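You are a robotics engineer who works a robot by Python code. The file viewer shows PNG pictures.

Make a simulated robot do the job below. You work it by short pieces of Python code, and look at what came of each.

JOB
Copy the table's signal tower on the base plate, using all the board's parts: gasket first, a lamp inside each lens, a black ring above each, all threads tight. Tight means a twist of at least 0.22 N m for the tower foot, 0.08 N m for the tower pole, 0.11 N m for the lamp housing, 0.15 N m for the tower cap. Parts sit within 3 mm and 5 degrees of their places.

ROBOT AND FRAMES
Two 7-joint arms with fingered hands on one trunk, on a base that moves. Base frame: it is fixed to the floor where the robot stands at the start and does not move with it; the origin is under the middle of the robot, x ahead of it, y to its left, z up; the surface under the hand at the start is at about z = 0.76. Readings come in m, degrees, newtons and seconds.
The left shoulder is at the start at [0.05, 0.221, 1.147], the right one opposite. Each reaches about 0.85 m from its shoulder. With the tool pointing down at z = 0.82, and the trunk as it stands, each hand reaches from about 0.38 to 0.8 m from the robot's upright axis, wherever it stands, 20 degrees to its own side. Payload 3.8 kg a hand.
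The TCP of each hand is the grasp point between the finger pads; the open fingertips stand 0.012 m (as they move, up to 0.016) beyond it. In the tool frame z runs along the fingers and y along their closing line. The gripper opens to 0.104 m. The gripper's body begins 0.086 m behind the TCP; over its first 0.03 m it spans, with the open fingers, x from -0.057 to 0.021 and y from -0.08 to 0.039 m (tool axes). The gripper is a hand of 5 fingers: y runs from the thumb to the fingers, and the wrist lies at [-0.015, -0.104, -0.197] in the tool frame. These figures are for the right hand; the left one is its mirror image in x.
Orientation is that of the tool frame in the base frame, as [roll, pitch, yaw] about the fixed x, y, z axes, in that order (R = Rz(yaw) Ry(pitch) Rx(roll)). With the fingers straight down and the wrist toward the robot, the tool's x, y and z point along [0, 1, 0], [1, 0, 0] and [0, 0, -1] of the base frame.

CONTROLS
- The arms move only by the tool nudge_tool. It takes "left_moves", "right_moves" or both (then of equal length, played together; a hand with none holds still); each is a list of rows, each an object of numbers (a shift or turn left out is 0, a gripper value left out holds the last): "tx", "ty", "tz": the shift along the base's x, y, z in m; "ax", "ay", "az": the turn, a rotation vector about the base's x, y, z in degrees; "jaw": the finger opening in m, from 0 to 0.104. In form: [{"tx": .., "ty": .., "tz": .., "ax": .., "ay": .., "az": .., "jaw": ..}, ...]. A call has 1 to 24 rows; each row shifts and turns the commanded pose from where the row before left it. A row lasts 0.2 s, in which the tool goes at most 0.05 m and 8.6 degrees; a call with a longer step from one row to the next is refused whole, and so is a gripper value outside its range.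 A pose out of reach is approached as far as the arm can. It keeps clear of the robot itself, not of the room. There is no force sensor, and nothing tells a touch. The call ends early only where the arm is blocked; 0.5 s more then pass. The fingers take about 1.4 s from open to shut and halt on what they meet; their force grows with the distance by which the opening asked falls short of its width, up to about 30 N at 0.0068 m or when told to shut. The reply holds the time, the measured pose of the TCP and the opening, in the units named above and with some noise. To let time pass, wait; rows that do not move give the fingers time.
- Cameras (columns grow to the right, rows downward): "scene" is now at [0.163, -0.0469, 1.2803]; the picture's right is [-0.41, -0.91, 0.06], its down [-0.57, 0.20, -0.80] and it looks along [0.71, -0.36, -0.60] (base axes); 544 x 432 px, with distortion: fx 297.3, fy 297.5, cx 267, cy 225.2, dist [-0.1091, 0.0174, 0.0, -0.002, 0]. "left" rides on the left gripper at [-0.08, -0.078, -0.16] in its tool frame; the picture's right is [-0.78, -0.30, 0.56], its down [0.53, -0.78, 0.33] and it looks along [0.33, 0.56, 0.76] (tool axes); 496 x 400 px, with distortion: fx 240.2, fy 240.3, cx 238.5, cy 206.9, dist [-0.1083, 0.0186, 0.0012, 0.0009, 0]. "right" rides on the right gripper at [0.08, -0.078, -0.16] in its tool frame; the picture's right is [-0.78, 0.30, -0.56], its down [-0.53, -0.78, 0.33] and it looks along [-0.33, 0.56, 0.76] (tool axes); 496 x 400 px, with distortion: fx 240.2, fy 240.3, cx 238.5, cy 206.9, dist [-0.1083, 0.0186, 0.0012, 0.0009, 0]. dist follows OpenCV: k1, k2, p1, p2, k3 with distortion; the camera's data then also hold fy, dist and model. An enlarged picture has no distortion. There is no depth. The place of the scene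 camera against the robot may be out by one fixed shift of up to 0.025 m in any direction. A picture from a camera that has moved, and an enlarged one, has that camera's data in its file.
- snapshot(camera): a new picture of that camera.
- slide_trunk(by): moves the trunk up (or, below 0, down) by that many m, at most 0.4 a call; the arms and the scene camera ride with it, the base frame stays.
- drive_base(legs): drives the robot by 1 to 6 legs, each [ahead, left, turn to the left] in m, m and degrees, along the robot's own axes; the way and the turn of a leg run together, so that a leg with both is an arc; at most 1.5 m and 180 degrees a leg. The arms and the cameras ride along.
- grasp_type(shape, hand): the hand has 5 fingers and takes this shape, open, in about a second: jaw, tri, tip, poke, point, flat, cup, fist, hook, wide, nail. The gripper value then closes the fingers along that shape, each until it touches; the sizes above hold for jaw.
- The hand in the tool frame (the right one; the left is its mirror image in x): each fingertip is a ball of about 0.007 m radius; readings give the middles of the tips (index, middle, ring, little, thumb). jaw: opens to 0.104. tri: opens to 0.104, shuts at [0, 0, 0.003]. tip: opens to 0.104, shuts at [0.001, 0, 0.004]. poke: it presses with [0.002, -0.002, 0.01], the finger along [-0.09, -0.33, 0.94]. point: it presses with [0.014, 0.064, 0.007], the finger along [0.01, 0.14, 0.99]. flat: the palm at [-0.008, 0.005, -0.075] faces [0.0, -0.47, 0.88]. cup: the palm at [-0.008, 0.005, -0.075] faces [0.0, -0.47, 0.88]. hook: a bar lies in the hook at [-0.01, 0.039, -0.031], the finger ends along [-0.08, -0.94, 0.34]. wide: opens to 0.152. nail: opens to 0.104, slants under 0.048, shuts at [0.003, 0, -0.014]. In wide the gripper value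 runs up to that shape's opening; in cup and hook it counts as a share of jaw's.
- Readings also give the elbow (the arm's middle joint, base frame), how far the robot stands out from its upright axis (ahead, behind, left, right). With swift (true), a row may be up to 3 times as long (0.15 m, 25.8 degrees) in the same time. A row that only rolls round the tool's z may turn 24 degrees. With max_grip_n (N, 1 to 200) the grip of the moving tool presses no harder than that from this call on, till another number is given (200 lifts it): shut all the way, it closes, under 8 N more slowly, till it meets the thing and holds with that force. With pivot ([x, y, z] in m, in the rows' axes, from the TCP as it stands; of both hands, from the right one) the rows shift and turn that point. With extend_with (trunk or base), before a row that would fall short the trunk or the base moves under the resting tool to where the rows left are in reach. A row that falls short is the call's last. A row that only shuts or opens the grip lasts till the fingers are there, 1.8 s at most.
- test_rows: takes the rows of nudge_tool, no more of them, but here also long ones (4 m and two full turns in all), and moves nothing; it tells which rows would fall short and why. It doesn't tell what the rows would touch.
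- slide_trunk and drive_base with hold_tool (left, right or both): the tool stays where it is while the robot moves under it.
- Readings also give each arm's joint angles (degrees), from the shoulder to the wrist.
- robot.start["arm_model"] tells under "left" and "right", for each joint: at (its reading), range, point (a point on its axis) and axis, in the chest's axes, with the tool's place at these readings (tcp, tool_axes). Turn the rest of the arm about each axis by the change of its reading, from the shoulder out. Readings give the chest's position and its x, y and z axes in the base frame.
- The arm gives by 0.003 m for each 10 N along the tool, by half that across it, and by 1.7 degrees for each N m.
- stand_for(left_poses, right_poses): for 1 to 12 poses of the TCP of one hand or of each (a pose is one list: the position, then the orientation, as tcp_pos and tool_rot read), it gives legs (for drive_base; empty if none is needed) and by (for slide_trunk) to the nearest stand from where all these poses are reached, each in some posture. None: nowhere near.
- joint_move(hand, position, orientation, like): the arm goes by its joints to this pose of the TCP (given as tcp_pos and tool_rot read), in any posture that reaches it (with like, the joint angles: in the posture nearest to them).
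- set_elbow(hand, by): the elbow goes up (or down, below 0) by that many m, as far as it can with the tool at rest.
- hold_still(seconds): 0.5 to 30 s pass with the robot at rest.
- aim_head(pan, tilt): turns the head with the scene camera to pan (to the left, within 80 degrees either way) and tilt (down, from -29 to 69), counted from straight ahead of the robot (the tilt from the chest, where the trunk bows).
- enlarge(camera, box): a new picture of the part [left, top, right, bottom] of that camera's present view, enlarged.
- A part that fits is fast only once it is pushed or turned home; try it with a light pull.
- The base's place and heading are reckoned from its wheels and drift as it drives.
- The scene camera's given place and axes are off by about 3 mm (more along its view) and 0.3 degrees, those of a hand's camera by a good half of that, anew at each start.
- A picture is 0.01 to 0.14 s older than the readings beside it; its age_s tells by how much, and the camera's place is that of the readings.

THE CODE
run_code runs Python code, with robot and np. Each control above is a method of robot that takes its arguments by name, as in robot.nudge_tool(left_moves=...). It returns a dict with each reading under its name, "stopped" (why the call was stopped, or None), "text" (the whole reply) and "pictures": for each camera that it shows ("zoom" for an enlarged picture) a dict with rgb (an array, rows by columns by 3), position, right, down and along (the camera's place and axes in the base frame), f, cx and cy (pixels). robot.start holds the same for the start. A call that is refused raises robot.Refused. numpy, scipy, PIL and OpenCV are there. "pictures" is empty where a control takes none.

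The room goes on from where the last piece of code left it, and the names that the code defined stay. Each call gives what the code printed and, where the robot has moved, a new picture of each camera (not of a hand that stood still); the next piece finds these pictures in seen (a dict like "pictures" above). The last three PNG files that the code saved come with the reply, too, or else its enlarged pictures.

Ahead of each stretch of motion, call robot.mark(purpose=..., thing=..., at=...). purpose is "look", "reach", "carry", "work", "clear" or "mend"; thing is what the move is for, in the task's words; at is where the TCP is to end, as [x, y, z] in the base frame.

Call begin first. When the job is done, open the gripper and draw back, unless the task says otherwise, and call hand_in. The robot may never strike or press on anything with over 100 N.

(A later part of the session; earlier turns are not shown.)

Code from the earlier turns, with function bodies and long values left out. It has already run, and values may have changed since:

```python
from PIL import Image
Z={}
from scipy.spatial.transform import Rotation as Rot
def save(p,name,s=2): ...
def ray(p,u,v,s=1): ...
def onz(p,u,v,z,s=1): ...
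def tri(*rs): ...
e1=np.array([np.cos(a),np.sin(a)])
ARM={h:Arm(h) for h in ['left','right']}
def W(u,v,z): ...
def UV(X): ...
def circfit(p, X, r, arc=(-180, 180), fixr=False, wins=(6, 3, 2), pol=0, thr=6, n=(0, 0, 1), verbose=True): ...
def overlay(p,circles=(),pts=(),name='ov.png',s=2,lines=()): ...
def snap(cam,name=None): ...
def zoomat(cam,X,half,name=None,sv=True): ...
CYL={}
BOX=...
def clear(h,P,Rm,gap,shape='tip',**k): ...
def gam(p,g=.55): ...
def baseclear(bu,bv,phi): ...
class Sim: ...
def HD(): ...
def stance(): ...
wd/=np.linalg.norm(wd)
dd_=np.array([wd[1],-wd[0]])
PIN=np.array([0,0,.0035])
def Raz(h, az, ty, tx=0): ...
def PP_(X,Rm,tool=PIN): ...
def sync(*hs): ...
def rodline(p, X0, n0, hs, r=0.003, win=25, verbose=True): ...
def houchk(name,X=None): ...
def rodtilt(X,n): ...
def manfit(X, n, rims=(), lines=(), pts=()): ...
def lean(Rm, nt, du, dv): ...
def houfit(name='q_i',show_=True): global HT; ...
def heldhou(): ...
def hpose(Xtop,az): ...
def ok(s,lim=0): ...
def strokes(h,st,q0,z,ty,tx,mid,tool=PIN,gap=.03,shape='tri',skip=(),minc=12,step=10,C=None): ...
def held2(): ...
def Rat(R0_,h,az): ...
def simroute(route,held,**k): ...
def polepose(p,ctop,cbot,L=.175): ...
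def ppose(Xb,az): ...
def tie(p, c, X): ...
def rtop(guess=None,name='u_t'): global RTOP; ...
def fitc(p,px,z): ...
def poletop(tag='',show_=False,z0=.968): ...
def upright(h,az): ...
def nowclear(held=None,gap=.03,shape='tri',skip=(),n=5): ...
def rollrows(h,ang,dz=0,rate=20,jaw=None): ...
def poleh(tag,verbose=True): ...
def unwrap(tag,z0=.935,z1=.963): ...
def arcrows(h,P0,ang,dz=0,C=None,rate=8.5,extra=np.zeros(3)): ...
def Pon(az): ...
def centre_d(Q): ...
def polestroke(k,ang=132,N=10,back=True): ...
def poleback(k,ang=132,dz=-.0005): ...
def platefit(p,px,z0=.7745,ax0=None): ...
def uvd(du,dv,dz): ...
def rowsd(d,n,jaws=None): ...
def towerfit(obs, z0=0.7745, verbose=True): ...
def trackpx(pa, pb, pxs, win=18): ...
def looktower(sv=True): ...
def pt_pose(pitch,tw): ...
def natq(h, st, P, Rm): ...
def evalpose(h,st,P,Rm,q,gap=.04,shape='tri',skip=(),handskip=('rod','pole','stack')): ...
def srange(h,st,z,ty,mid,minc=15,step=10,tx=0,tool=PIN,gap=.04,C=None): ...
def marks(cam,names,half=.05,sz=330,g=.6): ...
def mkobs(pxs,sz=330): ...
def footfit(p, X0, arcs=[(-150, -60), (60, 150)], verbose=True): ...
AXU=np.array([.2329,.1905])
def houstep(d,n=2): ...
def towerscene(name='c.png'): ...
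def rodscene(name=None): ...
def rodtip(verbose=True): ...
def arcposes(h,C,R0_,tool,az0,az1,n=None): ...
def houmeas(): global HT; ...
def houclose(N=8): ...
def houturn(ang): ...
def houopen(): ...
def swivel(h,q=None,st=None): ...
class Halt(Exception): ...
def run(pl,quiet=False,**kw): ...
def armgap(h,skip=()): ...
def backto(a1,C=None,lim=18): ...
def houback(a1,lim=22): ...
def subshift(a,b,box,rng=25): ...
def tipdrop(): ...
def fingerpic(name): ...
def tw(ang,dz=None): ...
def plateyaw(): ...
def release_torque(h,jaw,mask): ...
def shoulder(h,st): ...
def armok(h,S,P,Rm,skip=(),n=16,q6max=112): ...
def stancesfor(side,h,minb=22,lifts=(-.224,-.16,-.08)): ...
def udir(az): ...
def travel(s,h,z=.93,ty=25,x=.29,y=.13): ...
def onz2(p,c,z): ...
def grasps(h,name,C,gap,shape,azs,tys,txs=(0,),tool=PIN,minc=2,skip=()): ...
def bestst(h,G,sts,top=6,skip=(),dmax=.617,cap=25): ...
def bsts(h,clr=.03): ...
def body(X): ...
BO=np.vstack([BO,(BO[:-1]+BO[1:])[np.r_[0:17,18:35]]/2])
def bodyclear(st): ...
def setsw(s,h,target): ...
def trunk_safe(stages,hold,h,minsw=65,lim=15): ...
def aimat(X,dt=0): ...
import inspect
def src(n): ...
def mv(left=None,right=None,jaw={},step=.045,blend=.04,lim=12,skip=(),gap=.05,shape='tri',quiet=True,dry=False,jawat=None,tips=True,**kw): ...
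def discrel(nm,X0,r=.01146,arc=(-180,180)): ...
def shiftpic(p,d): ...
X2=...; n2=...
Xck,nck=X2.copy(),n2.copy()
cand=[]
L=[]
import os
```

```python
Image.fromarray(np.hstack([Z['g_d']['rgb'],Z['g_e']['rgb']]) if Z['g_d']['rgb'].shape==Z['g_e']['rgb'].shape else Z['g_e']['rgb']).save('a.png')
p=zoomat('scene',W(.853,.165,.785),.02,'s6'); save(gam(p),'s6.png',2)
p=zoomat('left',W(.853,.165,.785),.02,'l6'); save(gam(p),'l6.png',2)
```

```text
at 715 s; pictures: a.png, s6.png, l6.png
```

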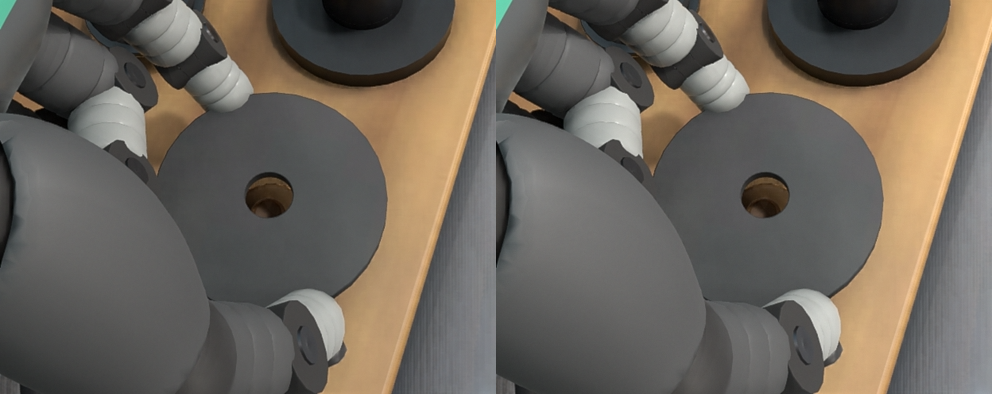

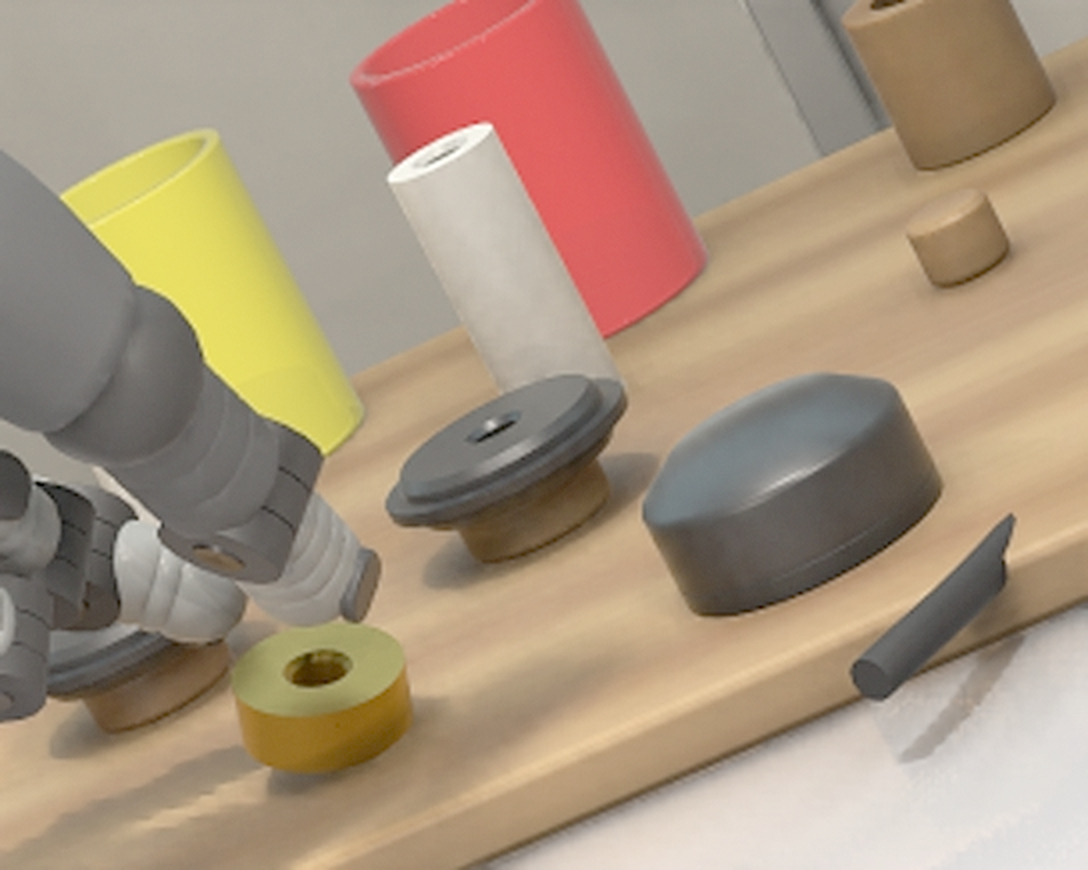

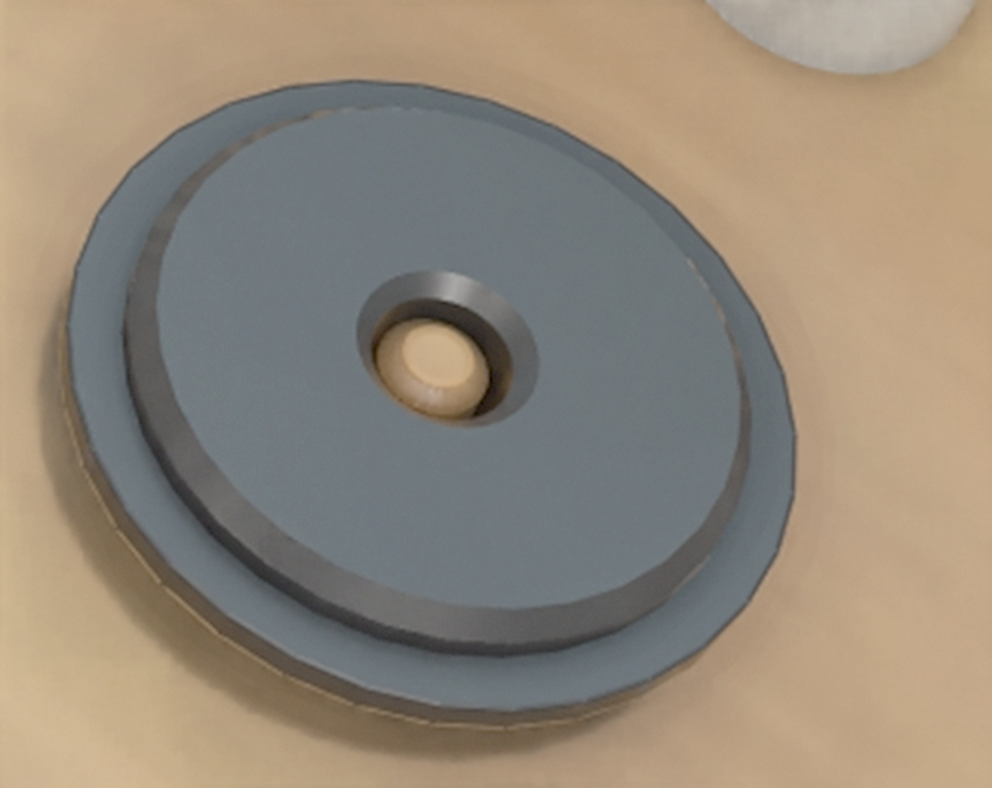

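```python
pl_=snap('left'); Z['L2']=pl_; save(pl_,'L.png',2)
for (a_,b_) in (((872,678),(680,497)),((1010,520),(719,468))):
    Xs,res=tri(ray(Z['s6'],*a_,2),ray(Z['L'],*b_,2)); print(UV(Xs),res)
print(UV(shoulder('left',stance())), baseclear(*stance()[1:]))
p=zoomat('left',W(.886,.2295,.785),.03,'c2'); save(gam(p),'c2.png',2)
```

```text
[0.9099 0.293  0.7771] [1.7, 1.7]
[0.9241 0.253  0.7756] [0.7, 0.7]
[0.8923 1.0017 0.8689] (8.7, 'handle', 'base')
at 715 s; pictures: L.png, c2.png
```

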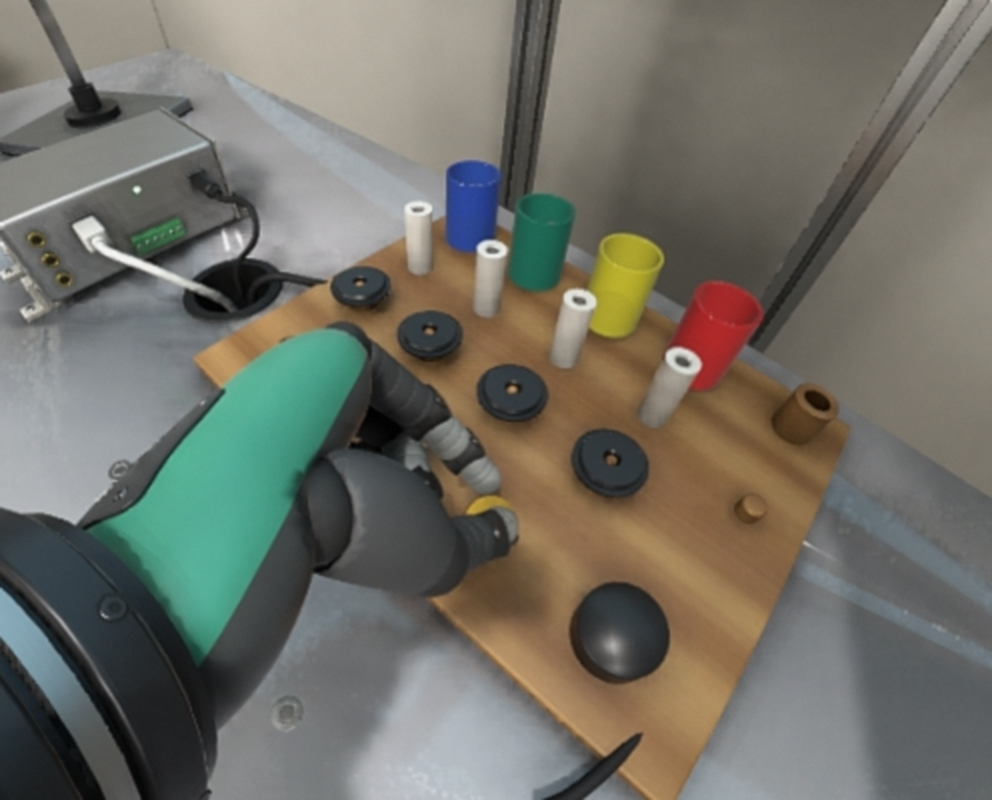

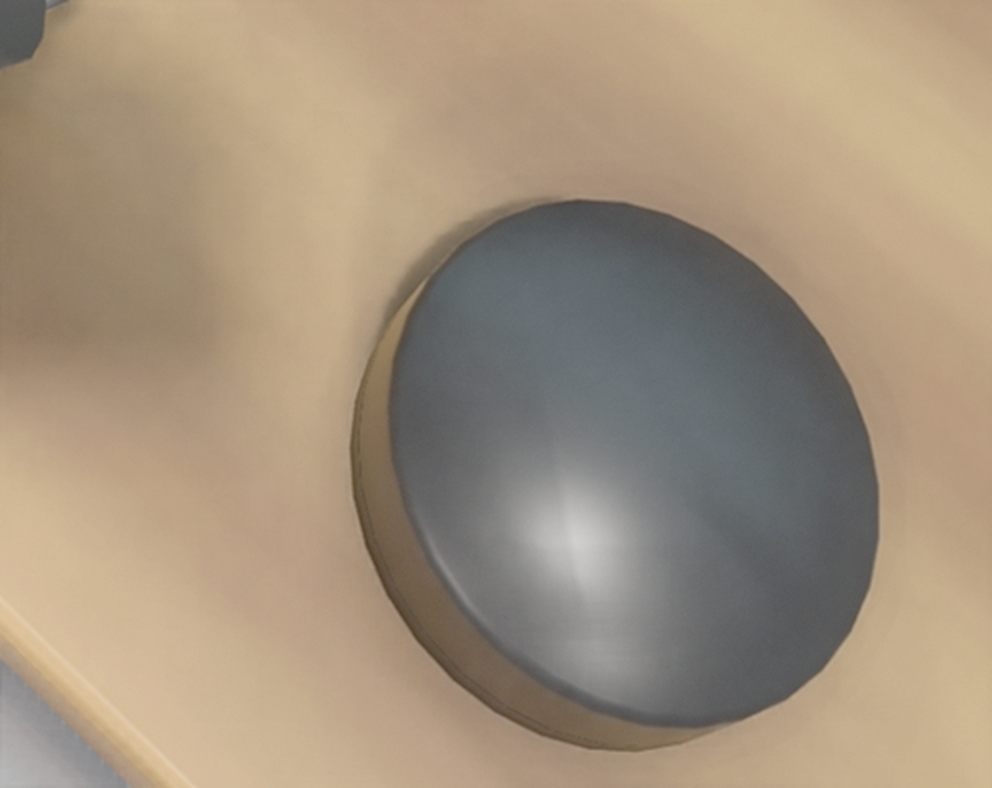

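```python
CYL['stub1']=(.911,.291,.005,.77,.782); CYL['stub2']=(.918,.272,.005,.77,.782); CYL['stub3']=(.924,.254,.004,.77,.78)
BOX['board']=((.625,.945),(.03,.267),(.76,.7732))
best=[]
for phi in range(26,66,2):
    for bv in np.arange(-.16,-.02,.005):
        for bu in np.arange(-.1,-.36,-.0025):
            if baseclear(bu,bv,phi)[0]>=12:
                st=(-.224,round(float(bu),4),round(float(bv),3),phi); S=UV(shoulder('left',st)); best.append((round(float(np.hypot(S[0]-.7915,S[1]-.1665)),3),st,S.round(3).tolist())); break
best.sort()
for b in best[:12]: print(b,bodyclear(b[1]))
def maxlift(st,lim=15):
    for lf in np.arange(-.224,.23,.01):
        if bodyclear((lf,*st[1:]))[0]<lim and bodyclear((lf,*st[1:]))[2]!='base': return round(lf-.01,3),bodyclear((lf,*st[1:]))
    return .23,None
for st in [best[0][1],(-.224,-.215,-.1,42),(-.224,-.255,-.08,50),(-.224,-.295,-.06,58),(-.224,-.315,-.02,58),(-.224,-.315,.02,50)]: print(st,maxlift(st))
```

```text
(0.797, (-0.224, -0.1975, -0.11, 44), [0.066, -0.163, 0.869]) (12.0, 'cab', 'base')
(0.797, (-0.224, -0.195, -0.115, 44), [0.068, -0.168, 0.869]) (12.6, 'wall', 'base')
(0.798, (-0.224, -0.1875, -0.12, 42), [0.074, -0.182, 0.869]) (9.0, 'table', 'chest')
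(0.799, (-0.224, -0.215, -0.1, 48), [0.051, -0.135, 0.869]) (12.3, 'cab', 'base')
(0.799, (-0.224, -0.2075, -0.105, 46), [0.058, -0.149, 0.869]) (13.5, 'cab', 'base')
(0.799, (-0.224, -0.2025, -0.105, 44), [0.061, -0.158, 0.869]) (12.2, 'cab', 'base')
(0.8, (-0.224, -0.1925, -0.115, 42), [0.069, -0.177, 0.869]) (11.0, 'table', 'chest')
(0.8, (-0.224, -0.1775, -0.13, 40), [0.082, -0.201, 0.869]) (5.4, 'table', 'chest')
(0.801, (-0.224, -0.2125, -0.1, 46), [0.053, -0.144, 0.869]) (13.5, 'cab', 'base')
(0.802, (-0.224, -0.22, -0.095, 48), [0.046, -0.13, 0.869]) (12.0, 'cab', 'base')
(0.802, (-0.224, -0.2075, -0.1, 44), [0.056, -0.153, 0.869]) (12.4, 'cab', 'base')
(0.802, (-0.224, -0.1825, -0.125, 40), [0.077, -0.196, 0.869]) (6.7, 'table', 'chest')
(-0.224, -0.1975, -0.11, 44) (np.float64(-0.214), (7.2, 'screen', 'head'))
(-0.224, -0.215, -0.1, 42) (np.float64(-0.214), (10.6, 'screen', 'head'))
(-0.224, -0.255, -0.08, 50) (np.float64(-0.174), (6.2, 'screen', 'head'))
(-0.224, -0.295, -0.06, 58) (np.float64(-0.104), (10.7, 'screen', 'head'))
(-0.224, -0.315, -0.02, 58) (np.float64(-0.084), (8.3, 'screen', 'shl'))
(-0.224, -0.315, 0.02, 50) (np.float64(-0.084), (9.0, 'screen', 'shl'))
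at 715 s; pictures: none, as the robot has not moved
```

```python
def armok2(h,S,P,Rm,skip=(),n=24,q6max=110):
    return armok(h,S,P,Rm,skip=skip,n=n,q6max=q6max)
for st in [(-.224,-.215,-.1,44),(-.224,-.255,-.08,50),(-.224,-.295,-.06,58),(-.12,-.295,-.06,58),(-.1,-.315,.02,50)]:
    S=shoulder('left',st); print(st,UV(S).round(3))
    for ty in (35,45,55,65,80):
        out=[]
        for az in range(-200,-59,10):
            m=99;why=''
            for z in (1.25,1.19,1.1,1.0):
                P,Rm=PP_(W(*AXU,z),Raz('left',az,ty)); c=armok2('left',S,P,Rm)[0]; ch=clear('left',P,Rm,.03,'tip',skip=('rod','pole','housing'),top=1)[0]; c=min(c,ch)
                if c[0]<m: m=c[0];why=(c[1],c[2],z)
            if m>10: out.append((az,int(m)))
        print('   ty',ty,out)
```

```text
(-0.224, -0.215, -0.1, 44) [ 0.048 -0.153  0.869]
   ty 35 [(-150, 26), (-140, 49), (-130, 32), (-120, 36), (-110, 16)]
   ty 45 [(-170, 62), (-160, 86), (-150, 90), (-140, 90), (-130, 68), (-120, 49), (-110, 36), (-100, 28), (-90, 14)]
   ty 55 [(-180, 62), (-170, 89), (-160, 99), (-150, 99), (-140, 79), (-130, 54), (-120, 34), (-110, 20), (-100, 11)]
   ty 65 [(-190, 29), (-180, 65), (-170, 96), (-160, 99), (-150, 99), (-140, 70), (-130, 44), (-120, 23), (-60, 24)]
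   ty 80 [(-190, 32), (-180, 69), (-170, 99), (-160, 99), (-150, 96), (-60, 15)]
(-0.224, -0.255, -0.08, 50) [ 0.013 -0.105  0.869]
   ty 35 [(-170, 52), (-160, 72), (-150, 95), (-140, 77), (-130, 81), (-120, 61), (-110, 39), (-100, 15)]
   ty 45 [(-180, 59), (-170, 85), (-160, 99), (-150, 99), (-140, 90), (-130, 68), (-120, 49), (-110, 36), (-100, 28), (-90, 25)]
   ty 55 [(-190, 27), (-180, 62), (-170, 89), (-160, 99), (-150, 99), (-140, 79), (-130, 54), (-120, 34), (-110, 20), (-100, 11), (-80, 11)]
   ty 65 [(-190, 29), (-180, 65), (-170, 96), (-160, 99), (-150, 99), (-140, 70), (-130, 44), (-120, 23), (-60, 24)]
   ty 80 [(-190, 32), (-180, 69), (-170, 99), (-160, 99), (-60, 15)]
(-0.224, -0.295, -0.06, 58) [-0.027 -0.048  0.869]
   ty 35 [(-180, 59), (-170, 84), (-160, 93), (-150, 99), (-140, 99), (-130, 83), (-120, 67), (-110, 55), (-100, 43)]
   ty 45 [(-190, 27), (-180, 59), (-170, 85), (-160, 99), (-150, 99), (-140, 90), (-130, 68), (-120, 49), (-110, 36), (-100, 28), (-90, 23)]
   ty 55 [(-190, 27), (-180, 62), (-170, 89), (-160, 99), (-150, 99), (-140, 79), (-130, 54), (-120, 34), (-110, 20), (-100, 11)]
   ty 65 [(-190, 29), (-180, 65), (-170, 96), (-160, 99), (-150, 99), (-120, 23), (-60, 16)]
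   ty 80 [(-190, 32), (-180, 69), (-170, 99), (-60, 15)]
(-0.12, -0.295, -0.06, 58) [-0.053 -0.09   1.005]
   ty 35 [(-190, 31), (-180, 59), (-170, 84), (-160, 92), (-150, 87), (-140, 87), (-130, 78), (-120, 67), (-110, 50), (-100, 48), (-90, 31), (-80, 11)]
   ty 45 [(-190, 27), (-180, 59), (-170, 85), (-160, 98), (-150, 92), (-140, 90), (-130, 68), (-120, 49), (-110, 36), (-100, 28), (-90, 25), (-80, 14)]
   ty 55 [(-190, 27), (-180, 62), (-170, 89), (-160, 99), (-110, 20), (-100, 11), (-80, 11)]
   ty 65 [(-190, 29), (-180, 65), (-170, 96)]
   ty 80 [(-190, 32), (-180, 69), (-60, 15)]
(-0.1, -0.315, 0.02, 50) [-0.086 -0.052  1.031]
   ty 35 [(-190, 31), (-180, 59), (-170, 84), (-160, 87), (-150, 80), (-140, 81), (-130, 73), (-120, 67), (-110, 55), (-100, 48), (-90, 35), (-80, 34), (-70, 16)]
   ty 45 [(-190, 27), (-180, 59), (-170, 85), (-160, 90), (-120, 49), (-110, 36), (-100, 28), (-90, 25), (-80, 18), (-70, 17)]
   ty 55 [(-190, 27), (-180, 62), (-110, 20), (-100, 11), (-80, 11), (-70, 19)]
   ty 65 [(-190, 29), (-180, 65)]
   ty 80 [(-190, 32), (-180, 69), (-60, 15)]
at 715 s; pictures: none, as the robot has not moved
```

```python
for i,u_ in enumerate((.6705,.7305,.7905,.8505)):
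    CYL['ring%d'%(i+1)]=(u_+.001,.1665,.0187,.7815,.789); CYL['ped%d'%(i+1)]=(u_+.001,.1665,.0115,.772,.782); CYL['rpeg%d'%(i+1)]=(u_+.001,.1665,.003,.772,.787)
    CYL['lamp%d'%(i+1)]=(u_,.1178,.0087,.772,.817); CYL['lpeg%d'%(i+1)]=(u_,.1178,.003,.772,.786); CYL['boss%d'%(i+1)]=(u_-.001,.067,.016,.772,.786)
    n_=['blue','green','yellow','red'][i]; CYL[n_]=(u_-.001,.067,.0185,.772,.824)
CYL['bpeg']=(.8275,.2256,.003,.772,.778)
print(dd_@e1 if len(dd_)==2 and 0 else dd_,wd)
stsC=[]
for lf in (-.224,-.18,-.13,-.08):
    for phi in range(-230,-69,6):
        for bv in np.arange(-.2,.24,.02):
            for bu in np.arange(1.6,1.95,.005):
                if baseclear(bu,bv,phi)[0]>=15:
                    st=(lf,round(float(bu),3),round(float(bv),3),phi)
                    if bodyclear(st)[0]>10: stsC.append(st)
                    break
print(len(stsC))
gone=('brass','cap','ring4','lamp4','ring3','ped3','rpeg3')
for h in ('left','right'):
    L=sorted((round(float(np.hypot(*(UV(shoulder(h,st))[:2]-[.7915,.1665]))),3),st,UV(shoulder(h,st)).round(2).tolist()) for st in stsC); print(h); [print('  ',l) for l in L[:6]]
    G=grasps(h,'ring3',W(.7915,.1665,.7855),.046,'tip',range(-60,41,5),(35,40,45,50,54),minc=1,skip=gone); print(len(G),sorted({(g[1]) for g in G}))
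    o=bestst(h,G,[(l[1],shoulder(h,l[1])) for l in L if l[0]<.815],dmax=.62,skip=gone)
```

```text
[ 0.893 -0.45 ] [0.45  0.893]
1235
left
   (0.78, (-0.224, 1.82, 0.12, -146), [1.57, 0.22, 0.87])
   (0.781, (-0.224, 1.805, 0.14, -152), [1.57, 0.26, 0.87])
   (0.782, (-0.224, 1.82, 0.14, -146), [1.57, 0.24, 0.87])
   (0.783, (-0.224, 1.84, 0.12, -134), [1.57, 0.16, 0.87])
   (0.784, (-0.224, 1.805, 0.16, -152), [1.57, 0.28, 0.87])
   (0.784, (-0.224, 1.82, 0.16, -146), [1.57, 0.26, 0.87])
18 [35, 40, 45, 50]
   (3.4, -20, 45, 0, 0.614, (-0.224, 1.84, 0.12, -134), [(3.4, 'ped4', 'little'), (4.7, 'lamp3', 'tip')], (8.9, 'hood', 'wr'), array([1.29, 0.08, 0.89]))
   (3.4, -20, 45, 0, 0.616, (-0.224, 1.835, 0.1, -140), [(3.4, 'ped4', 'little'), (4.7, 'lamp3', 'tip')], (8.9, 'hood', 'wr'), array([1.29, 0.09, 0.89]))
   (3.4, -20, 45, 0, 0.612, (-0.224, 1.84, 0.1, -134), [(3.4, 'ped4', 'little'), (4.7, 'lamp3', 'tip')], (8.9, 'hood', 'wr'), array([1.29, 0.07, 0.89]))
   (3.4, -20, 45, 0, 0.616, (-0.224, 1.84, 0.14, -134), [(3.4, 'ped4', 'little'), (4.7, 'lamp3', 'tip')], (6.5, 'acrL', 'fore'), array([1.29, 0.1 , 0.89]))
   (3.4, -20, 45, 0, 0.613, (-0.224, 1.835, 0.06, -140), [(3.4, 'ped4', 'little'), (4.7, 'lamp3', 'tip')], (8.9, 'hood', 'wr'), array([1.29, 0.06, 0.89]))
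   (3.4, -20, 45, 0, 0.614, (-0.224, 1.835, 0.08, -140), [(3.4, 'ped4', 'little'), (4.7, 'lamp3', 'tip')], (8.9, 'hood', 'wr'), array([1.29, 0.08, 0.89]))
right
   (0.779, (-0.224, 1.815, 0.22, -212), [1.57, 0.11, 0.87])
   (0.78, (-0.224, 1.815, 0.2, -212), [1.57, 0.09, 0.87])
   (0.783, (-0.224, 1.805, 0.22, -206), [1.57, 0.09, 0.87])
   (0.783, (-0.224, 1.815, 0.18, -212), [1.57, 0.07, 0.87])
   (0.783, (-0.224, 1.83, 0.22, -218), [1.57, 0.14, 0.87])
   (0.784, (-0.224, 1.83, 0.2, -218), [1.57, 0.12, 0.87])
0 []
at 715 s; pictures: none, as the robot has not moved
```

```python
stsA=[b[1] for b in best[:60] if bodyclear(b[1])[0]>10]; SA=[(st,shoulder('left',st)) for st in stsA]
goneA=('brass','cap','ring1','ring2','ring3','ring4','lamp1','lamp2','lamp3','lamp4','blue','green','yellow','ped3','rpeg3')
for tool in (PIN,PIN+[0,.01,0]):
    G=grasps('left','ring3',W(.7915,.1665,.7855),.046,'tip',range(-190,-119,3),(-56,-52,-48,35,38,41,44,47,50),minc=0,skip=goneA,tool=tool); print(len(G),sorted({(g[1],g[0]) for g in G})[:0])
    o=bestst('left',G,SA,dmax=.621,skip=goneA,top=4)
for nm,C,gap,sk in (('red',W(.8495,.067,.817),.046,('red','boss4')),('lamp4',W(.8505,.1178,.811),.028,('lamp4','lpeg4'))):
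    g_=tuple(x for x in goneA if x not in('ped3','rpeg3','green','ring3'))+sk
    G=grasps('left',nm,C,gap,'tip',range(-190,-139,4),(50,55,60,65,70),minc=0,skip=g_); print(nm,len(G))
    o=bestst('left',G,SA,dmax=.621,skip=g_,top=3)
```

```text
157 []
   (10.9, -163, -52, 0, 0.619, (-0.224, -0.1975, -0.11, 44), [(10.9, 'lpeg3', 'tip'), (11.7, 'board', 'index')], (72.9, 'box', 'wr'), array([ 0.31, -0.01,  0.92]))
   (10.9, -163, -52, 0, 0.62, (-0.224, -0.195, -0.115, 44), [(10.9, 'lpeg3', 'tip'), (11.7, 'board', 'index')], (72.9, 'box', 'wr'), array([ 0.31, -0.02,  0.92]))
   (10.9, -163, -52, 0, 0.62, (-0.224, -0.215, -0.1, 48), [(10.9, 'lpeg3', 'tip'), (11.7, 'board', 'index')], (72.9, 'box', 'wr'), array([0.31, 0.  , 0.91]))
   (10.9, -163, -52, 0, 0.621, (-0.224, -0.2075, -0.105, 46), [(10.9, 'lpeg3', 'tip'), (11.7, 'board', 'index')], (72.9, 'box', 'wr'), array([ 0.31, -0.01,  0.91]))
148 []
   (9.2, -169, -52, 0, 0.616, (-0.224, -0.1975, -0.11, 44), [(9.2, 'lpeg3', 'tip'), (10.7, 'box', 'cam')], (64.0, 'box', 'wr'), array([0.3 , 0.01, 0.89]))
   (9.2, -169, -52, 0, 0.616, (-0.224, -0.195, -0.115, 44), [(9.2, 'lpeg3', 'tip'), (10.7, 'box', 'cam')], (64.0, 'box', 'wr'), array([0.3 , 0.01, 0.89]))
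   (9.2, -169, -52, 0, 0.616, (-0.224, -0.215, -0.1, 48), [(9.2, 'lpeg3', 'tip'), (10.7, 'box', 'cam')], (64.0, 'box', 'wr'), array([0.3 , 0.01, 0.92]))
   (9.2, -169, -52, 0, 0.617, (-0.224, -0.2075, -0.105, 46), [(9.2, 'lpeg3', 'tip'), (10.7, 'box', 'cam')], (64.0, 'box', 'wr'), array([0.3 , 0.02, 0.89]))
red 53
   (25, -170, 55, 0, 0.618, (-0.224, -0.1975, -0.11, 44), [(25.1, 'green', 'palm'), (30.1, 'board', 'little')], (62.7, 'green', 'wr'), array([ 0.33, -0.04,  0.89]))
   (25, -170, 55, 0, 0.617, (-0.224, -0.195, -0.115, 44), [(25.1, 'green', 'palm'), (30.1, 'board', 'little')], (62.7, 'green', 'wr'), array([ 0.33, -0.04,  0.89]))
   (25, -170, 55, 0, 0.62, (-0.224, -0.1925, -0.115, 42), [(25.1, 'green', 'palm'), (30.1, 'board', 'little')], (62.7, 'green', 'wr'), array([ 0.33, -0.05,  0.89]))
lamp4 0
at 715 s; pictures: none, as the robot has not moved
```

```python
Xc,rc=circfit(gam('c2'),W(.886,.2295,.7875),.0185,arc=(-180,180),wins=(14,8,4,2))
Xc2,rc2=circfit(gam('c2'),W(*UV(Xc)[:2],.7735),.0185,arc=(-70,70),wins=(10,4,2),fixr=True)
CYL['brass']=(.8302,.2283,.013,.772,.7905); CYL['gped']=(.6815,.2275,.009,.772,.7825); CYL['gpeg']=(.6815,.2275,.0045,.772,.787); CYL['fped']=(.754,.2275,.004,.772,.78)
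SB=[(stance(),shoulder('left',stance()))]; stA=(-.224,-.21,-.10,44); SA1=[(stA,shoulder('left',stA))]; print(bodyclear(stA),UV(SA1[0][1]))
print('pick cap'); G=grasps('left','cap',np.r_[Xc[:2],.7815],.047,'tip',range(60,111,5),(28,32,36,40),minc=0); o=bestst('left',G,SB,top=6,dmax=.619)
allgone=('brass','cap','ring1','ring2','ring3','ring4','lamp1','lamp2','lamp3','lamp4','blue','green','yellow','red')
import io,contextlib
for (u_,v_,zb) in [(.645,.245,.7732),(.65,.2,.7732),(.7175,.245,.7732),(.7175,.225,.7732),(.70,.20,.7732),(.70,.30,.76),(.67,.31,.76),(.65,.33,.76)]:
    CYL['cap2']=(u_,v_,.0185,zb,zb+.021); C=W(u_,v_,zb+.0083); res=[]
    with contextlib.redirect_stdout(io.StringIO()):
        oB=bestst('left',grasps('left','cap2',C,.045,'tip',range(50,111,5),(28,32,36,40),minc=0,skip=('cap',)),SB,dmax=.619,skip=('cap',))
        oA=bestst('left',grasps('left','cap2',C,.047,'tip',range(-180,-109,5),(20,25,30,35,40),minc=0,skip=allgone),SA1,dmax=.619,skip=allgone)
    print((u_,v_)); print('   B',[ (o[0],o[1],o[2],o[4],o[6],o[7]) for o in oB[:1]]); print('   A',[(o[0],o[1],o[2],o[4],o[6],o[7]) for o in oA[:1]])
del CYL['cap2']
```

```text
few edges 4
few edges 2
(14.2, 'cab', 'base') [ 0.0534 -0.1531  0.8689]
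pick cap
(0.645, 0.245)
   B []
   A [(2.4, -140, 20, 0.589, [(2.4, 'cap2', 'middle'), (3.4, 'gped', 'tip')], (75.5, 'box', 'wr'))]
(0.65, 0.2)
   B []
   A [(2.4, -165, 20, 0.574, [(2.4, 'cap2', 'middle'), (4.0, 'ped1', 'tip')], (75.1, 'box', 'wr'))]
(0.7175, 0.245)
   B []
   A [(0.6, -170, 40, 0.616, [(0.6, 'cap2', 'middle'), (3.4, 'fped', 'tip')], (35.8, 'box', 'wr'))]
(0.7175, 0.225)
   B []
   A [(0.6, -175, 40, 0.611, [(0.6, 'cap2', 'middle'), (0.7, 'ped1', 'little')], (35.7, 'box', 'wr'))]
(0.7, 0.2)
   B []
   A [(2.4, -160, 20, 0.613, [(2.4, 'cap2', 'middle'), (4.2, 'gped', 'tip')], (80.6, 'box', 'wr'))]
(0.7, 0.3)
   B [(0.7, 50, 28, 0.598, [(0.7, 'table', 'tip'), (0.8, 'cap2', 'middle')], (82.8, 'table', 'upper'))]
   A []
(0.67, 0.31)
   B [(0.7, 50, 28, 0.594, [(0.7, 'table', 'tip'), (0.8, 'cap2', 'middle')], (79.1, 'estopb', 'wr'))]
   A [(0.3, -160, 35, 0.617, [(0.3, 'board', 'ring'), (0.3, 'cap2', 'middle')], (33.9, 'turn', 'wr'))]
(0.65, 0.33)
   B [(0.7, 50, 28, 0.579, [(0.7, 'table', 'tip'), (0.8, 'cap2', 'middle')], (58.2, 'estopb', 'wr'))]
   A [(0.6, -145, 30, 0.617, [(0.6, 'cap2', 'middle'), (0.7, 'table', 'tip')], (44.6, 'box', 'wr'))]
at 715 s; pictures: none, as the robot has not moved
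```

```python
pc=gam('c2'); X0=onz(pc,635,462,.7875,2); Xc,rc=circfit(pc,X0,.0183,arc=[(-180,-100),(100,180)],wins=(6,4,2),thr=4)
Xc2,rc2=circfit(pc,np.r_[Xc[:2],.7735],.0183,arc=(-60,60),wins=(8,4,2),fixr=True,thr=3)
overlay(pc,circles=[(Xc,rc),(Xc2,rc2)])
def setcap(u_,v_,zb,name='cap'):
    CYL[name]=(u_,v_,.0185,zb,zb+.0145); CYL[name+'d']=(u_,v_,.013,zb,zb+.018); CYL[name+'t']=(u_,v_,.007,zb,zb+.0205)
def delcap(name):
    for k in (name,name+'d',name+'t'): CYL.pop(k,None)
def grasps(h,name,C,gap,shape,azs,tys,txs=(0,),tool=PIN,minc=2,skip=(),tipskip=()):
    out=[]
    for az in azs:
        for ty in tys:
            for tx in txs:
                P,Rm=PP_(C,Raz(h,az,ty,tx),tool); ch=clear(h,P,Rm,gap,shape,skip=tuple(skip),tipskip=('board','table',name,name+'d',name+'t')+tuple(tipskip),top=3)
                if ch[0][0]>=minc: out.append((az,ty,tx,P,Rm,ch))
    return out
setcap(*UV(Xc)[:2],.7732)
print('pick cap'); G=grasps('left','cap',np.r_[Xc[:2],.7815],.047,'tip',range(60,111,5),(30,33,36,40),minc=-5); o=bestst('left',G,SB,top=6,dmax=.62)
allgone+=('capd','capt')
for (u_,v_,zb) in [(.645,.245,.7732),(.7175,.245,.7732),(.67,.31,.76),(.65,.33,.76),(.63,.32,.76),(.61,.32,.76),(.62,.35,.76)]:
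    setcap(u_,v_,zb,'cap2'); C=W(u_,v_,zb+.0083); sk=('cap','capd','capt')
    with contextlib.redirect_stdout(io.StringIO()):
        oB=bestst('left',grasps('left','cap2',C,.045,'tip',range(40,111,5),(35,),minc=-5,skip=sk+('cap2','cap2d','cap2t')),SB,dmax=.619,skip=sk)
        oA=bestst('left',grasps('left','cap2',C,.047,'tip',range(-180,-109,5),(15,20,25,30,35,40),minc=-5,skip=allgone+('cap2','cap2d','cap2t')),SA1,dmax=.619,skip=allgone)
    print((u_,v_)); print('   B',[ (o[0],o[1],o[2],o[4],o[6],o[7]) for o in oB[:1]]); print('   A',[(o[0],o[1],o[2],o[4],o[6],o[7]) for o in oA[:1]])
delcap('cap2')
```

```text
circle [0.8967 0.2262 0.7875] dia 35.51 n 40 mad 0.02
circle [0.8968 0.2256 0.7735] dia 36.60 n 30 mad 0.04
pick cap
   (-0.5, 80, 40, 0, 0.606, (-0.224, np.float64(0.9152899184823743), np.float64(1.269438571337514), np.float64(-39.51357950512124)), [(-0.5, 'hood', 'cam'), (-0.4, 'dash', 'cam')], (46.9, 'hood', 'wr'), array([0.98, 0.72, 0.9 ]))
   (-0.6, 85, 40, 0, 0.604, (-0.224, np.float64(0.9152899184823743), np.float64(1.269438571337514), np.float64(-39.51357950512124)), [(-0.6, 'stub3', 'tip'), (3.7, 'brass', 'middle')], (60.3, 'hood', 'wr'), array([0.95, 0.73, 0.95]))
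   (-1.4, 85, 36, 0, 0.613, (-0.224, np.float64(0.9152899184823743), np.float64(1.269438571337514), np.float64(-39.51357950512124)), [(-1.4, 'stub3', 'tip'), (0.1, 'dash', 'cam')], (54.4, 'hood', 'wr'), array([0.96, 0.72, 0.9 ]))
   (-2.4, 90, 40, 0, 0.603, (-0.224, np.float64(0.9152899184823743), np.float64(1.269438571337514), np.float64(-39.51357950512124)), [(-2.4, 'stub3', 'tip'), (-0.1, 'brass', 'ring')], (73.4, 'hood', 'wr'), array([0.95, 0.73, 0.95]))
   (-2.9, 90, 36, 0, 0.612, (-0.224, np.float64(0.9152899184823743), np.float64(1.269438571337514), np.float64(-39.51357950512124)), [(-2.9, 'stub3', 'tip'), (-0.5, 'brass', 'ring')], (67.2, 'hood', 'wr'), array([0.93, 0.72, 0.94]))
   (-3.3, 90, 33, 0, 0.619, (-0.224, np.float64(0.9152899184823743), np.float64(1.269438571337514), np.float64(-39.51357950512124)), [(-3.3, 'stub3', 'tip'), (0.1, 'brass', 'ring')], (62.9, 'hood', 'wr'), array([0.93, 0.71, 0.9 ]))
(0.645, 0.245)
   B []
   A [(13.1, -125, 15, 0.608, [(13.1, 'gpeg', 'ring'), (14.6, 'gped', 'tip')], (88.3, 'box', 'wr'))]
(0.7175, 0.245)
   B [(-4.6, 85, 35, 0.618, [(-4.6, 'gped', 'tip'), (-0.5, 'gpeg', 'index')], (64.5, 'estopb', 'wr'))]
   A [(3.4, -170, 40, 0.616, [(3.4, 'fped', 'tip'), (6.7, 'gped', 'ring')], (35.8, 'box', 'wr'))]
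(0.67, 0.31)
   B [(13.3, 40, 35, 0.595, [(13.3, 'table', 'index'), (23.8, 'estop', 'palm')], (82.4, 'table', 'upper'))]
   A [(0.3, -160, 35, 0.617, [(0.3, 'board', 'ring'), (8.9, 'gped', 'little')], (33.9, 'turn', 'wr'))]
(0.65, 0.33)
   B [(13.3, 110, 35, 0.6, [(13.3, 'table', 'index'), (16.2, 'box', 'palm')], (21.4, 'estopb', 'wr'))]
   A [(6.6, -135, 30, 0.618, [(6.6, 'board', 'little'), (13.9, 'table', 'index')], (44.6, 'box', 'wr'))]
(0.63, 0.32)
   B [(12.1, 40, 35, 0.593, [(12.1, 'estop', 'palm'), (13.3, 'table', 'index')], (63.2, 'estopb', 'wr'))]
   A [(14.6, -145, 20, 0.619, [(14.6, 'table', 'index'), (15.2, 'turn', 'cam')], (44.5, 'turn', 'wr'))]
(0.61, 0.32)
   B [(13.3, 40, 35, 0.598, [(13.3, 'table', 'index'), (14.4, 'estop', 'palm')], (49.8, 'estopb', 'wr'))]
   A [(14.6, -115, 20, 0.618, [(14.6, 'table', 'index'), (17.7, 'turn', 'cam')], (62.7, 'box', 'wr'))]
(0.62, 0.35)
   B [(13.3, 100, 35, 0.578, [(13.3, 'table', 'index'), (14.0, 'estopb', 'wrist')], (24.8, 'estopb', 'wr'))]
   A [(13.9, -120, 30, 0.617, [(13.9, 'table', 'index'), (15.5, 'turn', 'cam')], (44.7, 'box', 'wr'))]
at 715 s; pictures: ov.png
```

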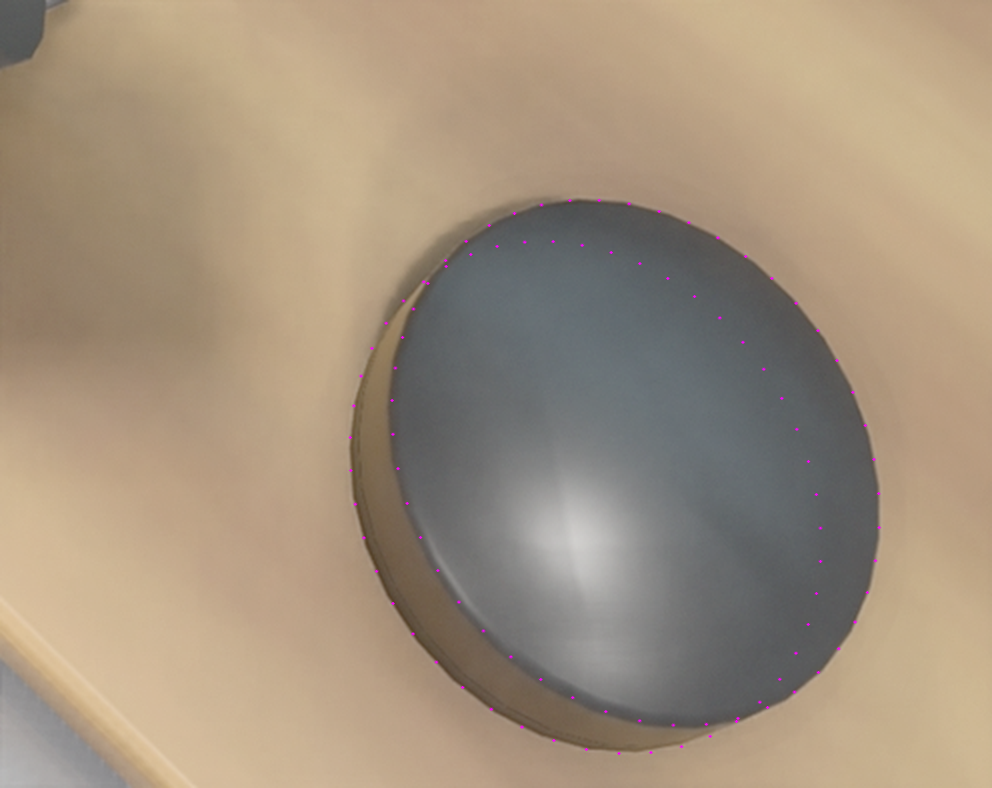

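```python
SR=[]
for phi in range(-160,-109,5):
    for su in (.80,.84,.88,.92,.96):
        S0=UV(shoulder('right',(-.224,0,1.27,phi))); bu=su-S0[0]
        for bv in np.arange(1.19,1.36,.004):
            if baseclear(bu,bv,phi)[0]>=18 and bodyclear((-.224,bu,bv,phi))[0]>=15: break
        st=(-.224,round(float(bu),3),round(float(bv),3),phi); SR.append((st,shoulder('right',st)))
sk=('cap','capd','capt'); CYL['cpeg']=(.8967,.226,.004,.772,.779)
Gc=grasps('right','cap',np.r_[Xc[:2],.7813],.047,'tip',range(70,116,5),(30,33,36,40),minc=-3,skip=('cpeg',))
print([(g[0],g[1],g[5][:2]) for g in Gc][:30])
def Rtilt(h,az,ty,n):
    # hand at wrist azimuth az and tilt ty, closing line turned to lie square to the axis n
    R_=Raz(h,az,ty); y_=R_[:,1]; y2=y_-n*(y_@n); y2/=np.linalg.norm(y2); w=np.cross(y_,y2); return Rot.from_rotvec(w/np.linalg.norm(w)*np.arcsin(np.linalg.norm(w))).as_matrix()@R_
Cb=Xck-nck*.00425; Gb=[]
for az in range(55,96,5):
    for ty in (40,43,46):
        R_=Rtilt('right',az,ty,nck); P_,_=PP_(Cb,R_); ch=clear('right',P_,R_,.036,'tip',skip=sk+('brass','bpeg'),tipskip=('board',),top=2); T=P_+np.array([[0,.018,.0035],[0,-.018,.003]])@R_.T
        nt=R_.T@nck; print(az,ty,'rel tilt %.1f'%np.degrees(np.arctan2(nt[0],-nt[2])),'tips z',T[:,2].round(4),ch)
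        if ch[0][0]>0: Gb.append((az,ty,0,P_,R_,ch))
```

```text
[(70, 30, [(6.0, 'cap', 'middle'), (6.4, 'capd', 'middle')]), (70, 33, [(5.3, 'cap', 'middle'), (6.4, 'capd', 'middle')]), (70, 36, [(4.7, 'cap', 'middle'), (6.5, 'capd', 'middle')]), (70, 40, [(4.0, 'cap', 'middle'), (6.7, 'capd', 'middle')]), (75, 30, [(6.0, 'cap', 'middle'), (6.4, 'capd', 'middle')]), (75, 33, [(5.3, 'cap', 'middle'), (6.4, 'capd', 'middle')]), (75, 36, [(4.7, 'cap', 'middle'), (6.5, 'capd', 'middle')]), (75, 40, [(4.0, 'cap', 'middle'), (5.7, 'stub3', 'ring')]), (80, 30, [(6.0, 'cap', 'middle'), (6.4, 'capd', 'middle')]), (80, 33, [(5.3, 'cap', 'middle'), (6.4, 'capd', 'middle')]), (80, 36, [(4.7, 'cap', 'middle'), (6.5, 'capd', 'middle')]), (80, 40, [(4.0, 'cap', 'middle'), (4.4, 'stub3', 'ring')]), (85, 30, [(6.0, 'cap', 'middle'), (6.4, 'capd', 'middle')]), (85, 33, [(5.3, 'cap', 'middle'), (6.4, 'capd', 'middle')]), (85, 36, [(4.7, 'cap', 'middle'), (6.5, 'capd', 'middle')]), (85, 40, [(3.8, 'stub3', 'ring'), (4.0, 'cap', 'middle')]), (90, 30, [(6.0, 'cap', 'middle'), (6.4, 'capd', 'middle')]), (90, 33, [(5.3, 'cap', 'middle'), (6.4, 'capd', 'middle')]), (90, 36, [(4.7, 'cap', 'middle'), (6.5, 'capd', 'middle')]), (90, 40, [(3.8, 'stub3', 'ring'), (4.0, 'cap', 'middle')]), (95, 30, [(6.0, 'cap', 'middle'), (6.4, 'capd', 'middle')]), (95, 33, [(5.3, 'cap', 'middle'), (6.4, 'capd', 'middle')]), (95, 36, [(4.7, 'cap', 'middle'), (6.5, 'capd', 'middle')]), (95, 40, [(3.6, 'stub3', 'ring'), (4.0, 'cap', 'middle')]), (100, 30, [(6.0, 'cap', 'middle'), (6.4, 'capd', 'middle')]), (100, 33, [(5.3, 'cap', 'middle'), (6.4, 'capd', 'middle')]), (100, 36, [(4.7, 'cap', 'middle'), (6.5, 'capd', 'middle')]), (100, 40, [(2.9, 'stub2', 'little'), (3.6, 'stub3', 'ring')]), (105, 30, [(6.0, 'cap', 'middle'),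 (6.4, 'capd', 'middle')]), (105, 33, [(5.3, 'cap', 'middle'), (6.4, 'capd', 'middle')])]
55 40 rel tilt 17.4 tips z [0.7829 0.781 ] [(4.8, 'cpeg', 'little'), (7.0, 'ring4', 'index')]
55 43 rel tilt 20.3 tips z [0.7827 0.7811] [(1.4, 'cpeg', 'little'), (7.0, 'ring4', 'index')]
55 46 rel tilt 23.3 tips z [0.7826 0.7812] [(-2.1, 'cpeg', 'little'), (3.7, 'board', 'little')]
60 40 rel tilt 17.2 tips z [0.7823 0.7815] [(4.1, 'cpeg', 'little'), (7.4, 'ring4', 'index')]
60 43 rel tilt 20.1 tips z [0.7821 0.7817] [(0.9, 'cpeg', 'little'), (6.5, 'board', 'little')]
60 46 rel tilt 23.1 tips z [0.782  0.7818] [(-1.9, 'cpeg', 'little'), (3.0, 'board', 'little')]
65 40 rel tilt 17.1 tips z [0.7817 0.7821] [(4.5, 'cpeg', 'little'), (8.3, 'ring4', 'index')]
65 43 rel tilt 20.1 tips z [0.7816 0.7823] [(2.4, 'cpeg', 'little'), (5.7, 'board', 'little')]
65 46 rel tilt 23.1 tips z [0.7814 0.7824] [(1.2, 'cpeg', 'little'), (2.2, 'board', 'little')]
70 40 rel tilt 17.2 tips z [0.7812 0.7827] [(6.5, 'cpeg', 'little'), (8.4, 'board', 'little')]
70 43 rel tilt 20.2 tips z [0.781  0.7828] [(4.8, 'cpeg', 'ring'), (4.9, 'board', 'little')]
70 46 rel tilt 23.3 tips z [0.7809 0.7829] [(1.4, 'board', 'little'), (3.0, 'cpeg', 'ring')]
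75 40 rel tilt 17.4 tips z [0.7806 0.7832] [(6.2, 'cpeg', 'ring'), (7.5, 'board', 'little')]
75 43 rel tilt 20.5 tips z [0.7805 0.7834] [(4.0, 'board', 'little'), (4.6, 'cpeg', 'ring')]
75 46 rel tilt 23.6 tips z [0.7803 0.7835] [(0.6, 'board', 'little'), (3.4, 'cpeg', 'ring')]
80 40 rel tilt 17.8 tips z [0.7801 0.7838] [(6.5, 'cpeg', 'ring'), (6.7, 'board', 'little')]
80 43 rel tilt 20.9 tips z [0.7799 0.7839] [(3.2, 'board', 'little'), (5.4, 'cpeg', 'ring')]
80 46 rel tilt 24.1 tips z [0.7798 0.784 ] [(-0.3, 'board', 'little'), (4.9, 'cpeg', 'ring')]
85 40 rel tilt 18.3 tips z [0.7795 0.7843] [(5.8, 'board', 'little'), (7.7, 'cpeg', 'ring')]
85 43 rel tilt 21.5 tips z [0.7794 0.7845] [(2.3, 'board', 'little'), (7.3, 'cpeg', 'ring')]
85 46 rel tilt 24.7 tips z [0.7792 0.7846] [(-1.1, 'board', 'little'), (4.0, 'stub2', 'little')]
90 40 rel tilt 19.1 tips z [0.779  0.7849] [(4.9, 'board', 'little'), (9.8, 'cpeg', 'ring')]
90 43 rel tilt 22.3 tips z [0.7788 0.785 ] [(1.5, 'board', 'little'), (7.7, 'stub2', 'little')]
90 46 rel tilt 25.5 tips z [0.7787 0.7851] [(-2.0, 'board', 'little'), (4.5, 'stub2', 'little')]
95 40 rel tilt 19.9 tips z [0.7784 0.7854] [(4.1, 'board', 'little'), (10.1, 'table', 'tip')]
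95 43 rel tilt 23.2 tips z [0.7783 0.7855] [(0.6, 'board', 'little'), (8.6, 'stub1', 'little')]
95 46 rel tilt 26.4 tips z [0.7782 0.7856] [(-2.8, 'board', 'little'), (4.0, 'stub1', 'little')]
at 715 s; pictures: none, as the robot has not moved
```

```python
Gb2=[g for g in Gb if 65<=g[0]<=75 and g[1]==43]
def quiet(f,*a,**k):
    with contextlib.redirect_stdout(io.StringIO()): return f(*a,**k)
rank=[]
for sr in SR:
    ob=quiet(bestst,'right',Gb2,[sr],dmax=.618,skip=sk); oc=quiet(bestst,'right',[g for g in Gc if g[1] in(33,36)],[sr],dmax=.618)
    if ob and oc: rank.append((min(o[4] for o in ob),sr[0],UV(sr[1]).round(3).tolist(),bodyclear(sr[0]),(ob[0][1],ob[0][4],ob[0][7]),(oc[0][1],oc[0][2],oc[0][4],oc[0][7])))
rank.sort()
for r_ in rank[:14]: print(r_)
```

```text
(0.603, (-0.224, 0.918, 1.262, -145), [0.92, 0.993, 0.869], (18.7, 'cab', 'base'), (70, 0.604, (67.3, 'hood', 'wr')), (75, 33, 0.617, (22.4, 'hood', 'wr')))
(0.604, (-0.224, 0.872, 1.258, -135), [0.92, 0.994, 0.869], (21.4, 'cab', 'base'), (70, 0.604, (67.3, 'hood', 'wr')), (75, 33, 0.617, (22.4, 'hood', 'wr')))
(0.605, (-0.224, 0.849, 1.254, -130), [0.92, 0.995, 0.869], (21.5, 'handle', 'base'), (70, 0.606, (67.3, 'hood', 'wr')), (80, 33, 0.615, (35.4, 'hood', 'wr')))
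(0.605, (-0.224, 0.895, 1.262, -140), [0.92, 0.995, 0.869], (20.8, 'cab', 'base'), (70, 0.605, (67.3, 'hood', 'wr')), (80, 33, 0.615, (35.4, 'hood', 'wr')))
(0.607, (-0.224, 0.878, 1.266, -145), [0.88, 0.997, 0.869], (18.9, 'handle', 'base'), (70, 0.608, (67.3, 'hood', 'wr')), (85, 33, 0.617, (48.3, 'hood', 'wr')))
(0.608, (-0.224, 0.826, 1.25, -125), [0.92, 0.998, 0.869], (18.9, 'handle', 'base'), (70, 0.609, (67.3, 'hood', 'wr')), (85, 33, 0.617, (48.3, 'hood', 'wr')))
(0.608, (-0.224, 0.855, 1.266, -140), [0.88, 0.999, 0.869], (19.6, 'handle', 'base'), (70, 0.609, (67.3, 'hood', 'wr')), (85, 33, 0.618, (48.3, 'hood', 'wr')))
(0.608, (-0.224, 0.902, 1.266, -150), [0.88, 0.998, 0.869], (20.0, 'handle', 'base'), (70, 0.609, (67.3, 'hood', 'wr')), (85, 33, 0.617, (48.3, 'hood', 'wr')))
(0.608, (-0.224, 0.942, 1.266, -150), [0.92, 0.998, 0.869], (20.9, 'cab', 'base'), (70, 0.609, (67.3, 'hood', 'wr')), (85, 33, 0.617, (48.3, 'hood', 'wr')))
(0.61, (-0.224, 0.925, 1.266, -155), [0.88, 1.001, 0.869], (21.2, 'cab', 'base'), (70, 0.612, (67.3, 'hood', 'wr')), (80, 36, 0.616, (39.0, 'hood', 'wr')))
(0.611, (-0.224, 0.786, 1.254, -125), [0.88, 1.002, 0.869], (18.3, 'handle', 'base'), (70, 0.613, (67.3, 'hood', 'wr')), (80, 36, 0.617, (39.0, 'hood', 'wr')))
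(0.611, (-0.224, 0.832, 1.266, -135), [0.88, 1.002, 0.869], (21.7, 'handle', 'base'), (70, 0.612, (67.3, 'hood', 'wr')), (80, 36, 0.617, (39.0, 'hood', 'wr')))
(0.611, (-0.224, 0.948, 1.262, -160), [0.88, 1.002, 0.869], (20.0, 'cab', 'base'), (70, 0.613, (67.3, 'hood', 'wr')), (80, 36, 0.617, (39.0, 'hood', 'wr')))
(0.611, (-0.224, 0.965, 1.266, -155), [0.92, 1.001, 0.869], (21.2, 'cab', 'base'), (70, 0.612, (67.3, 'hood', 'wr')), (80, 36, 0.614, (39.0, 'hood', 'wr')))
at 715 s; pictures: none, as the robot has not moved
```

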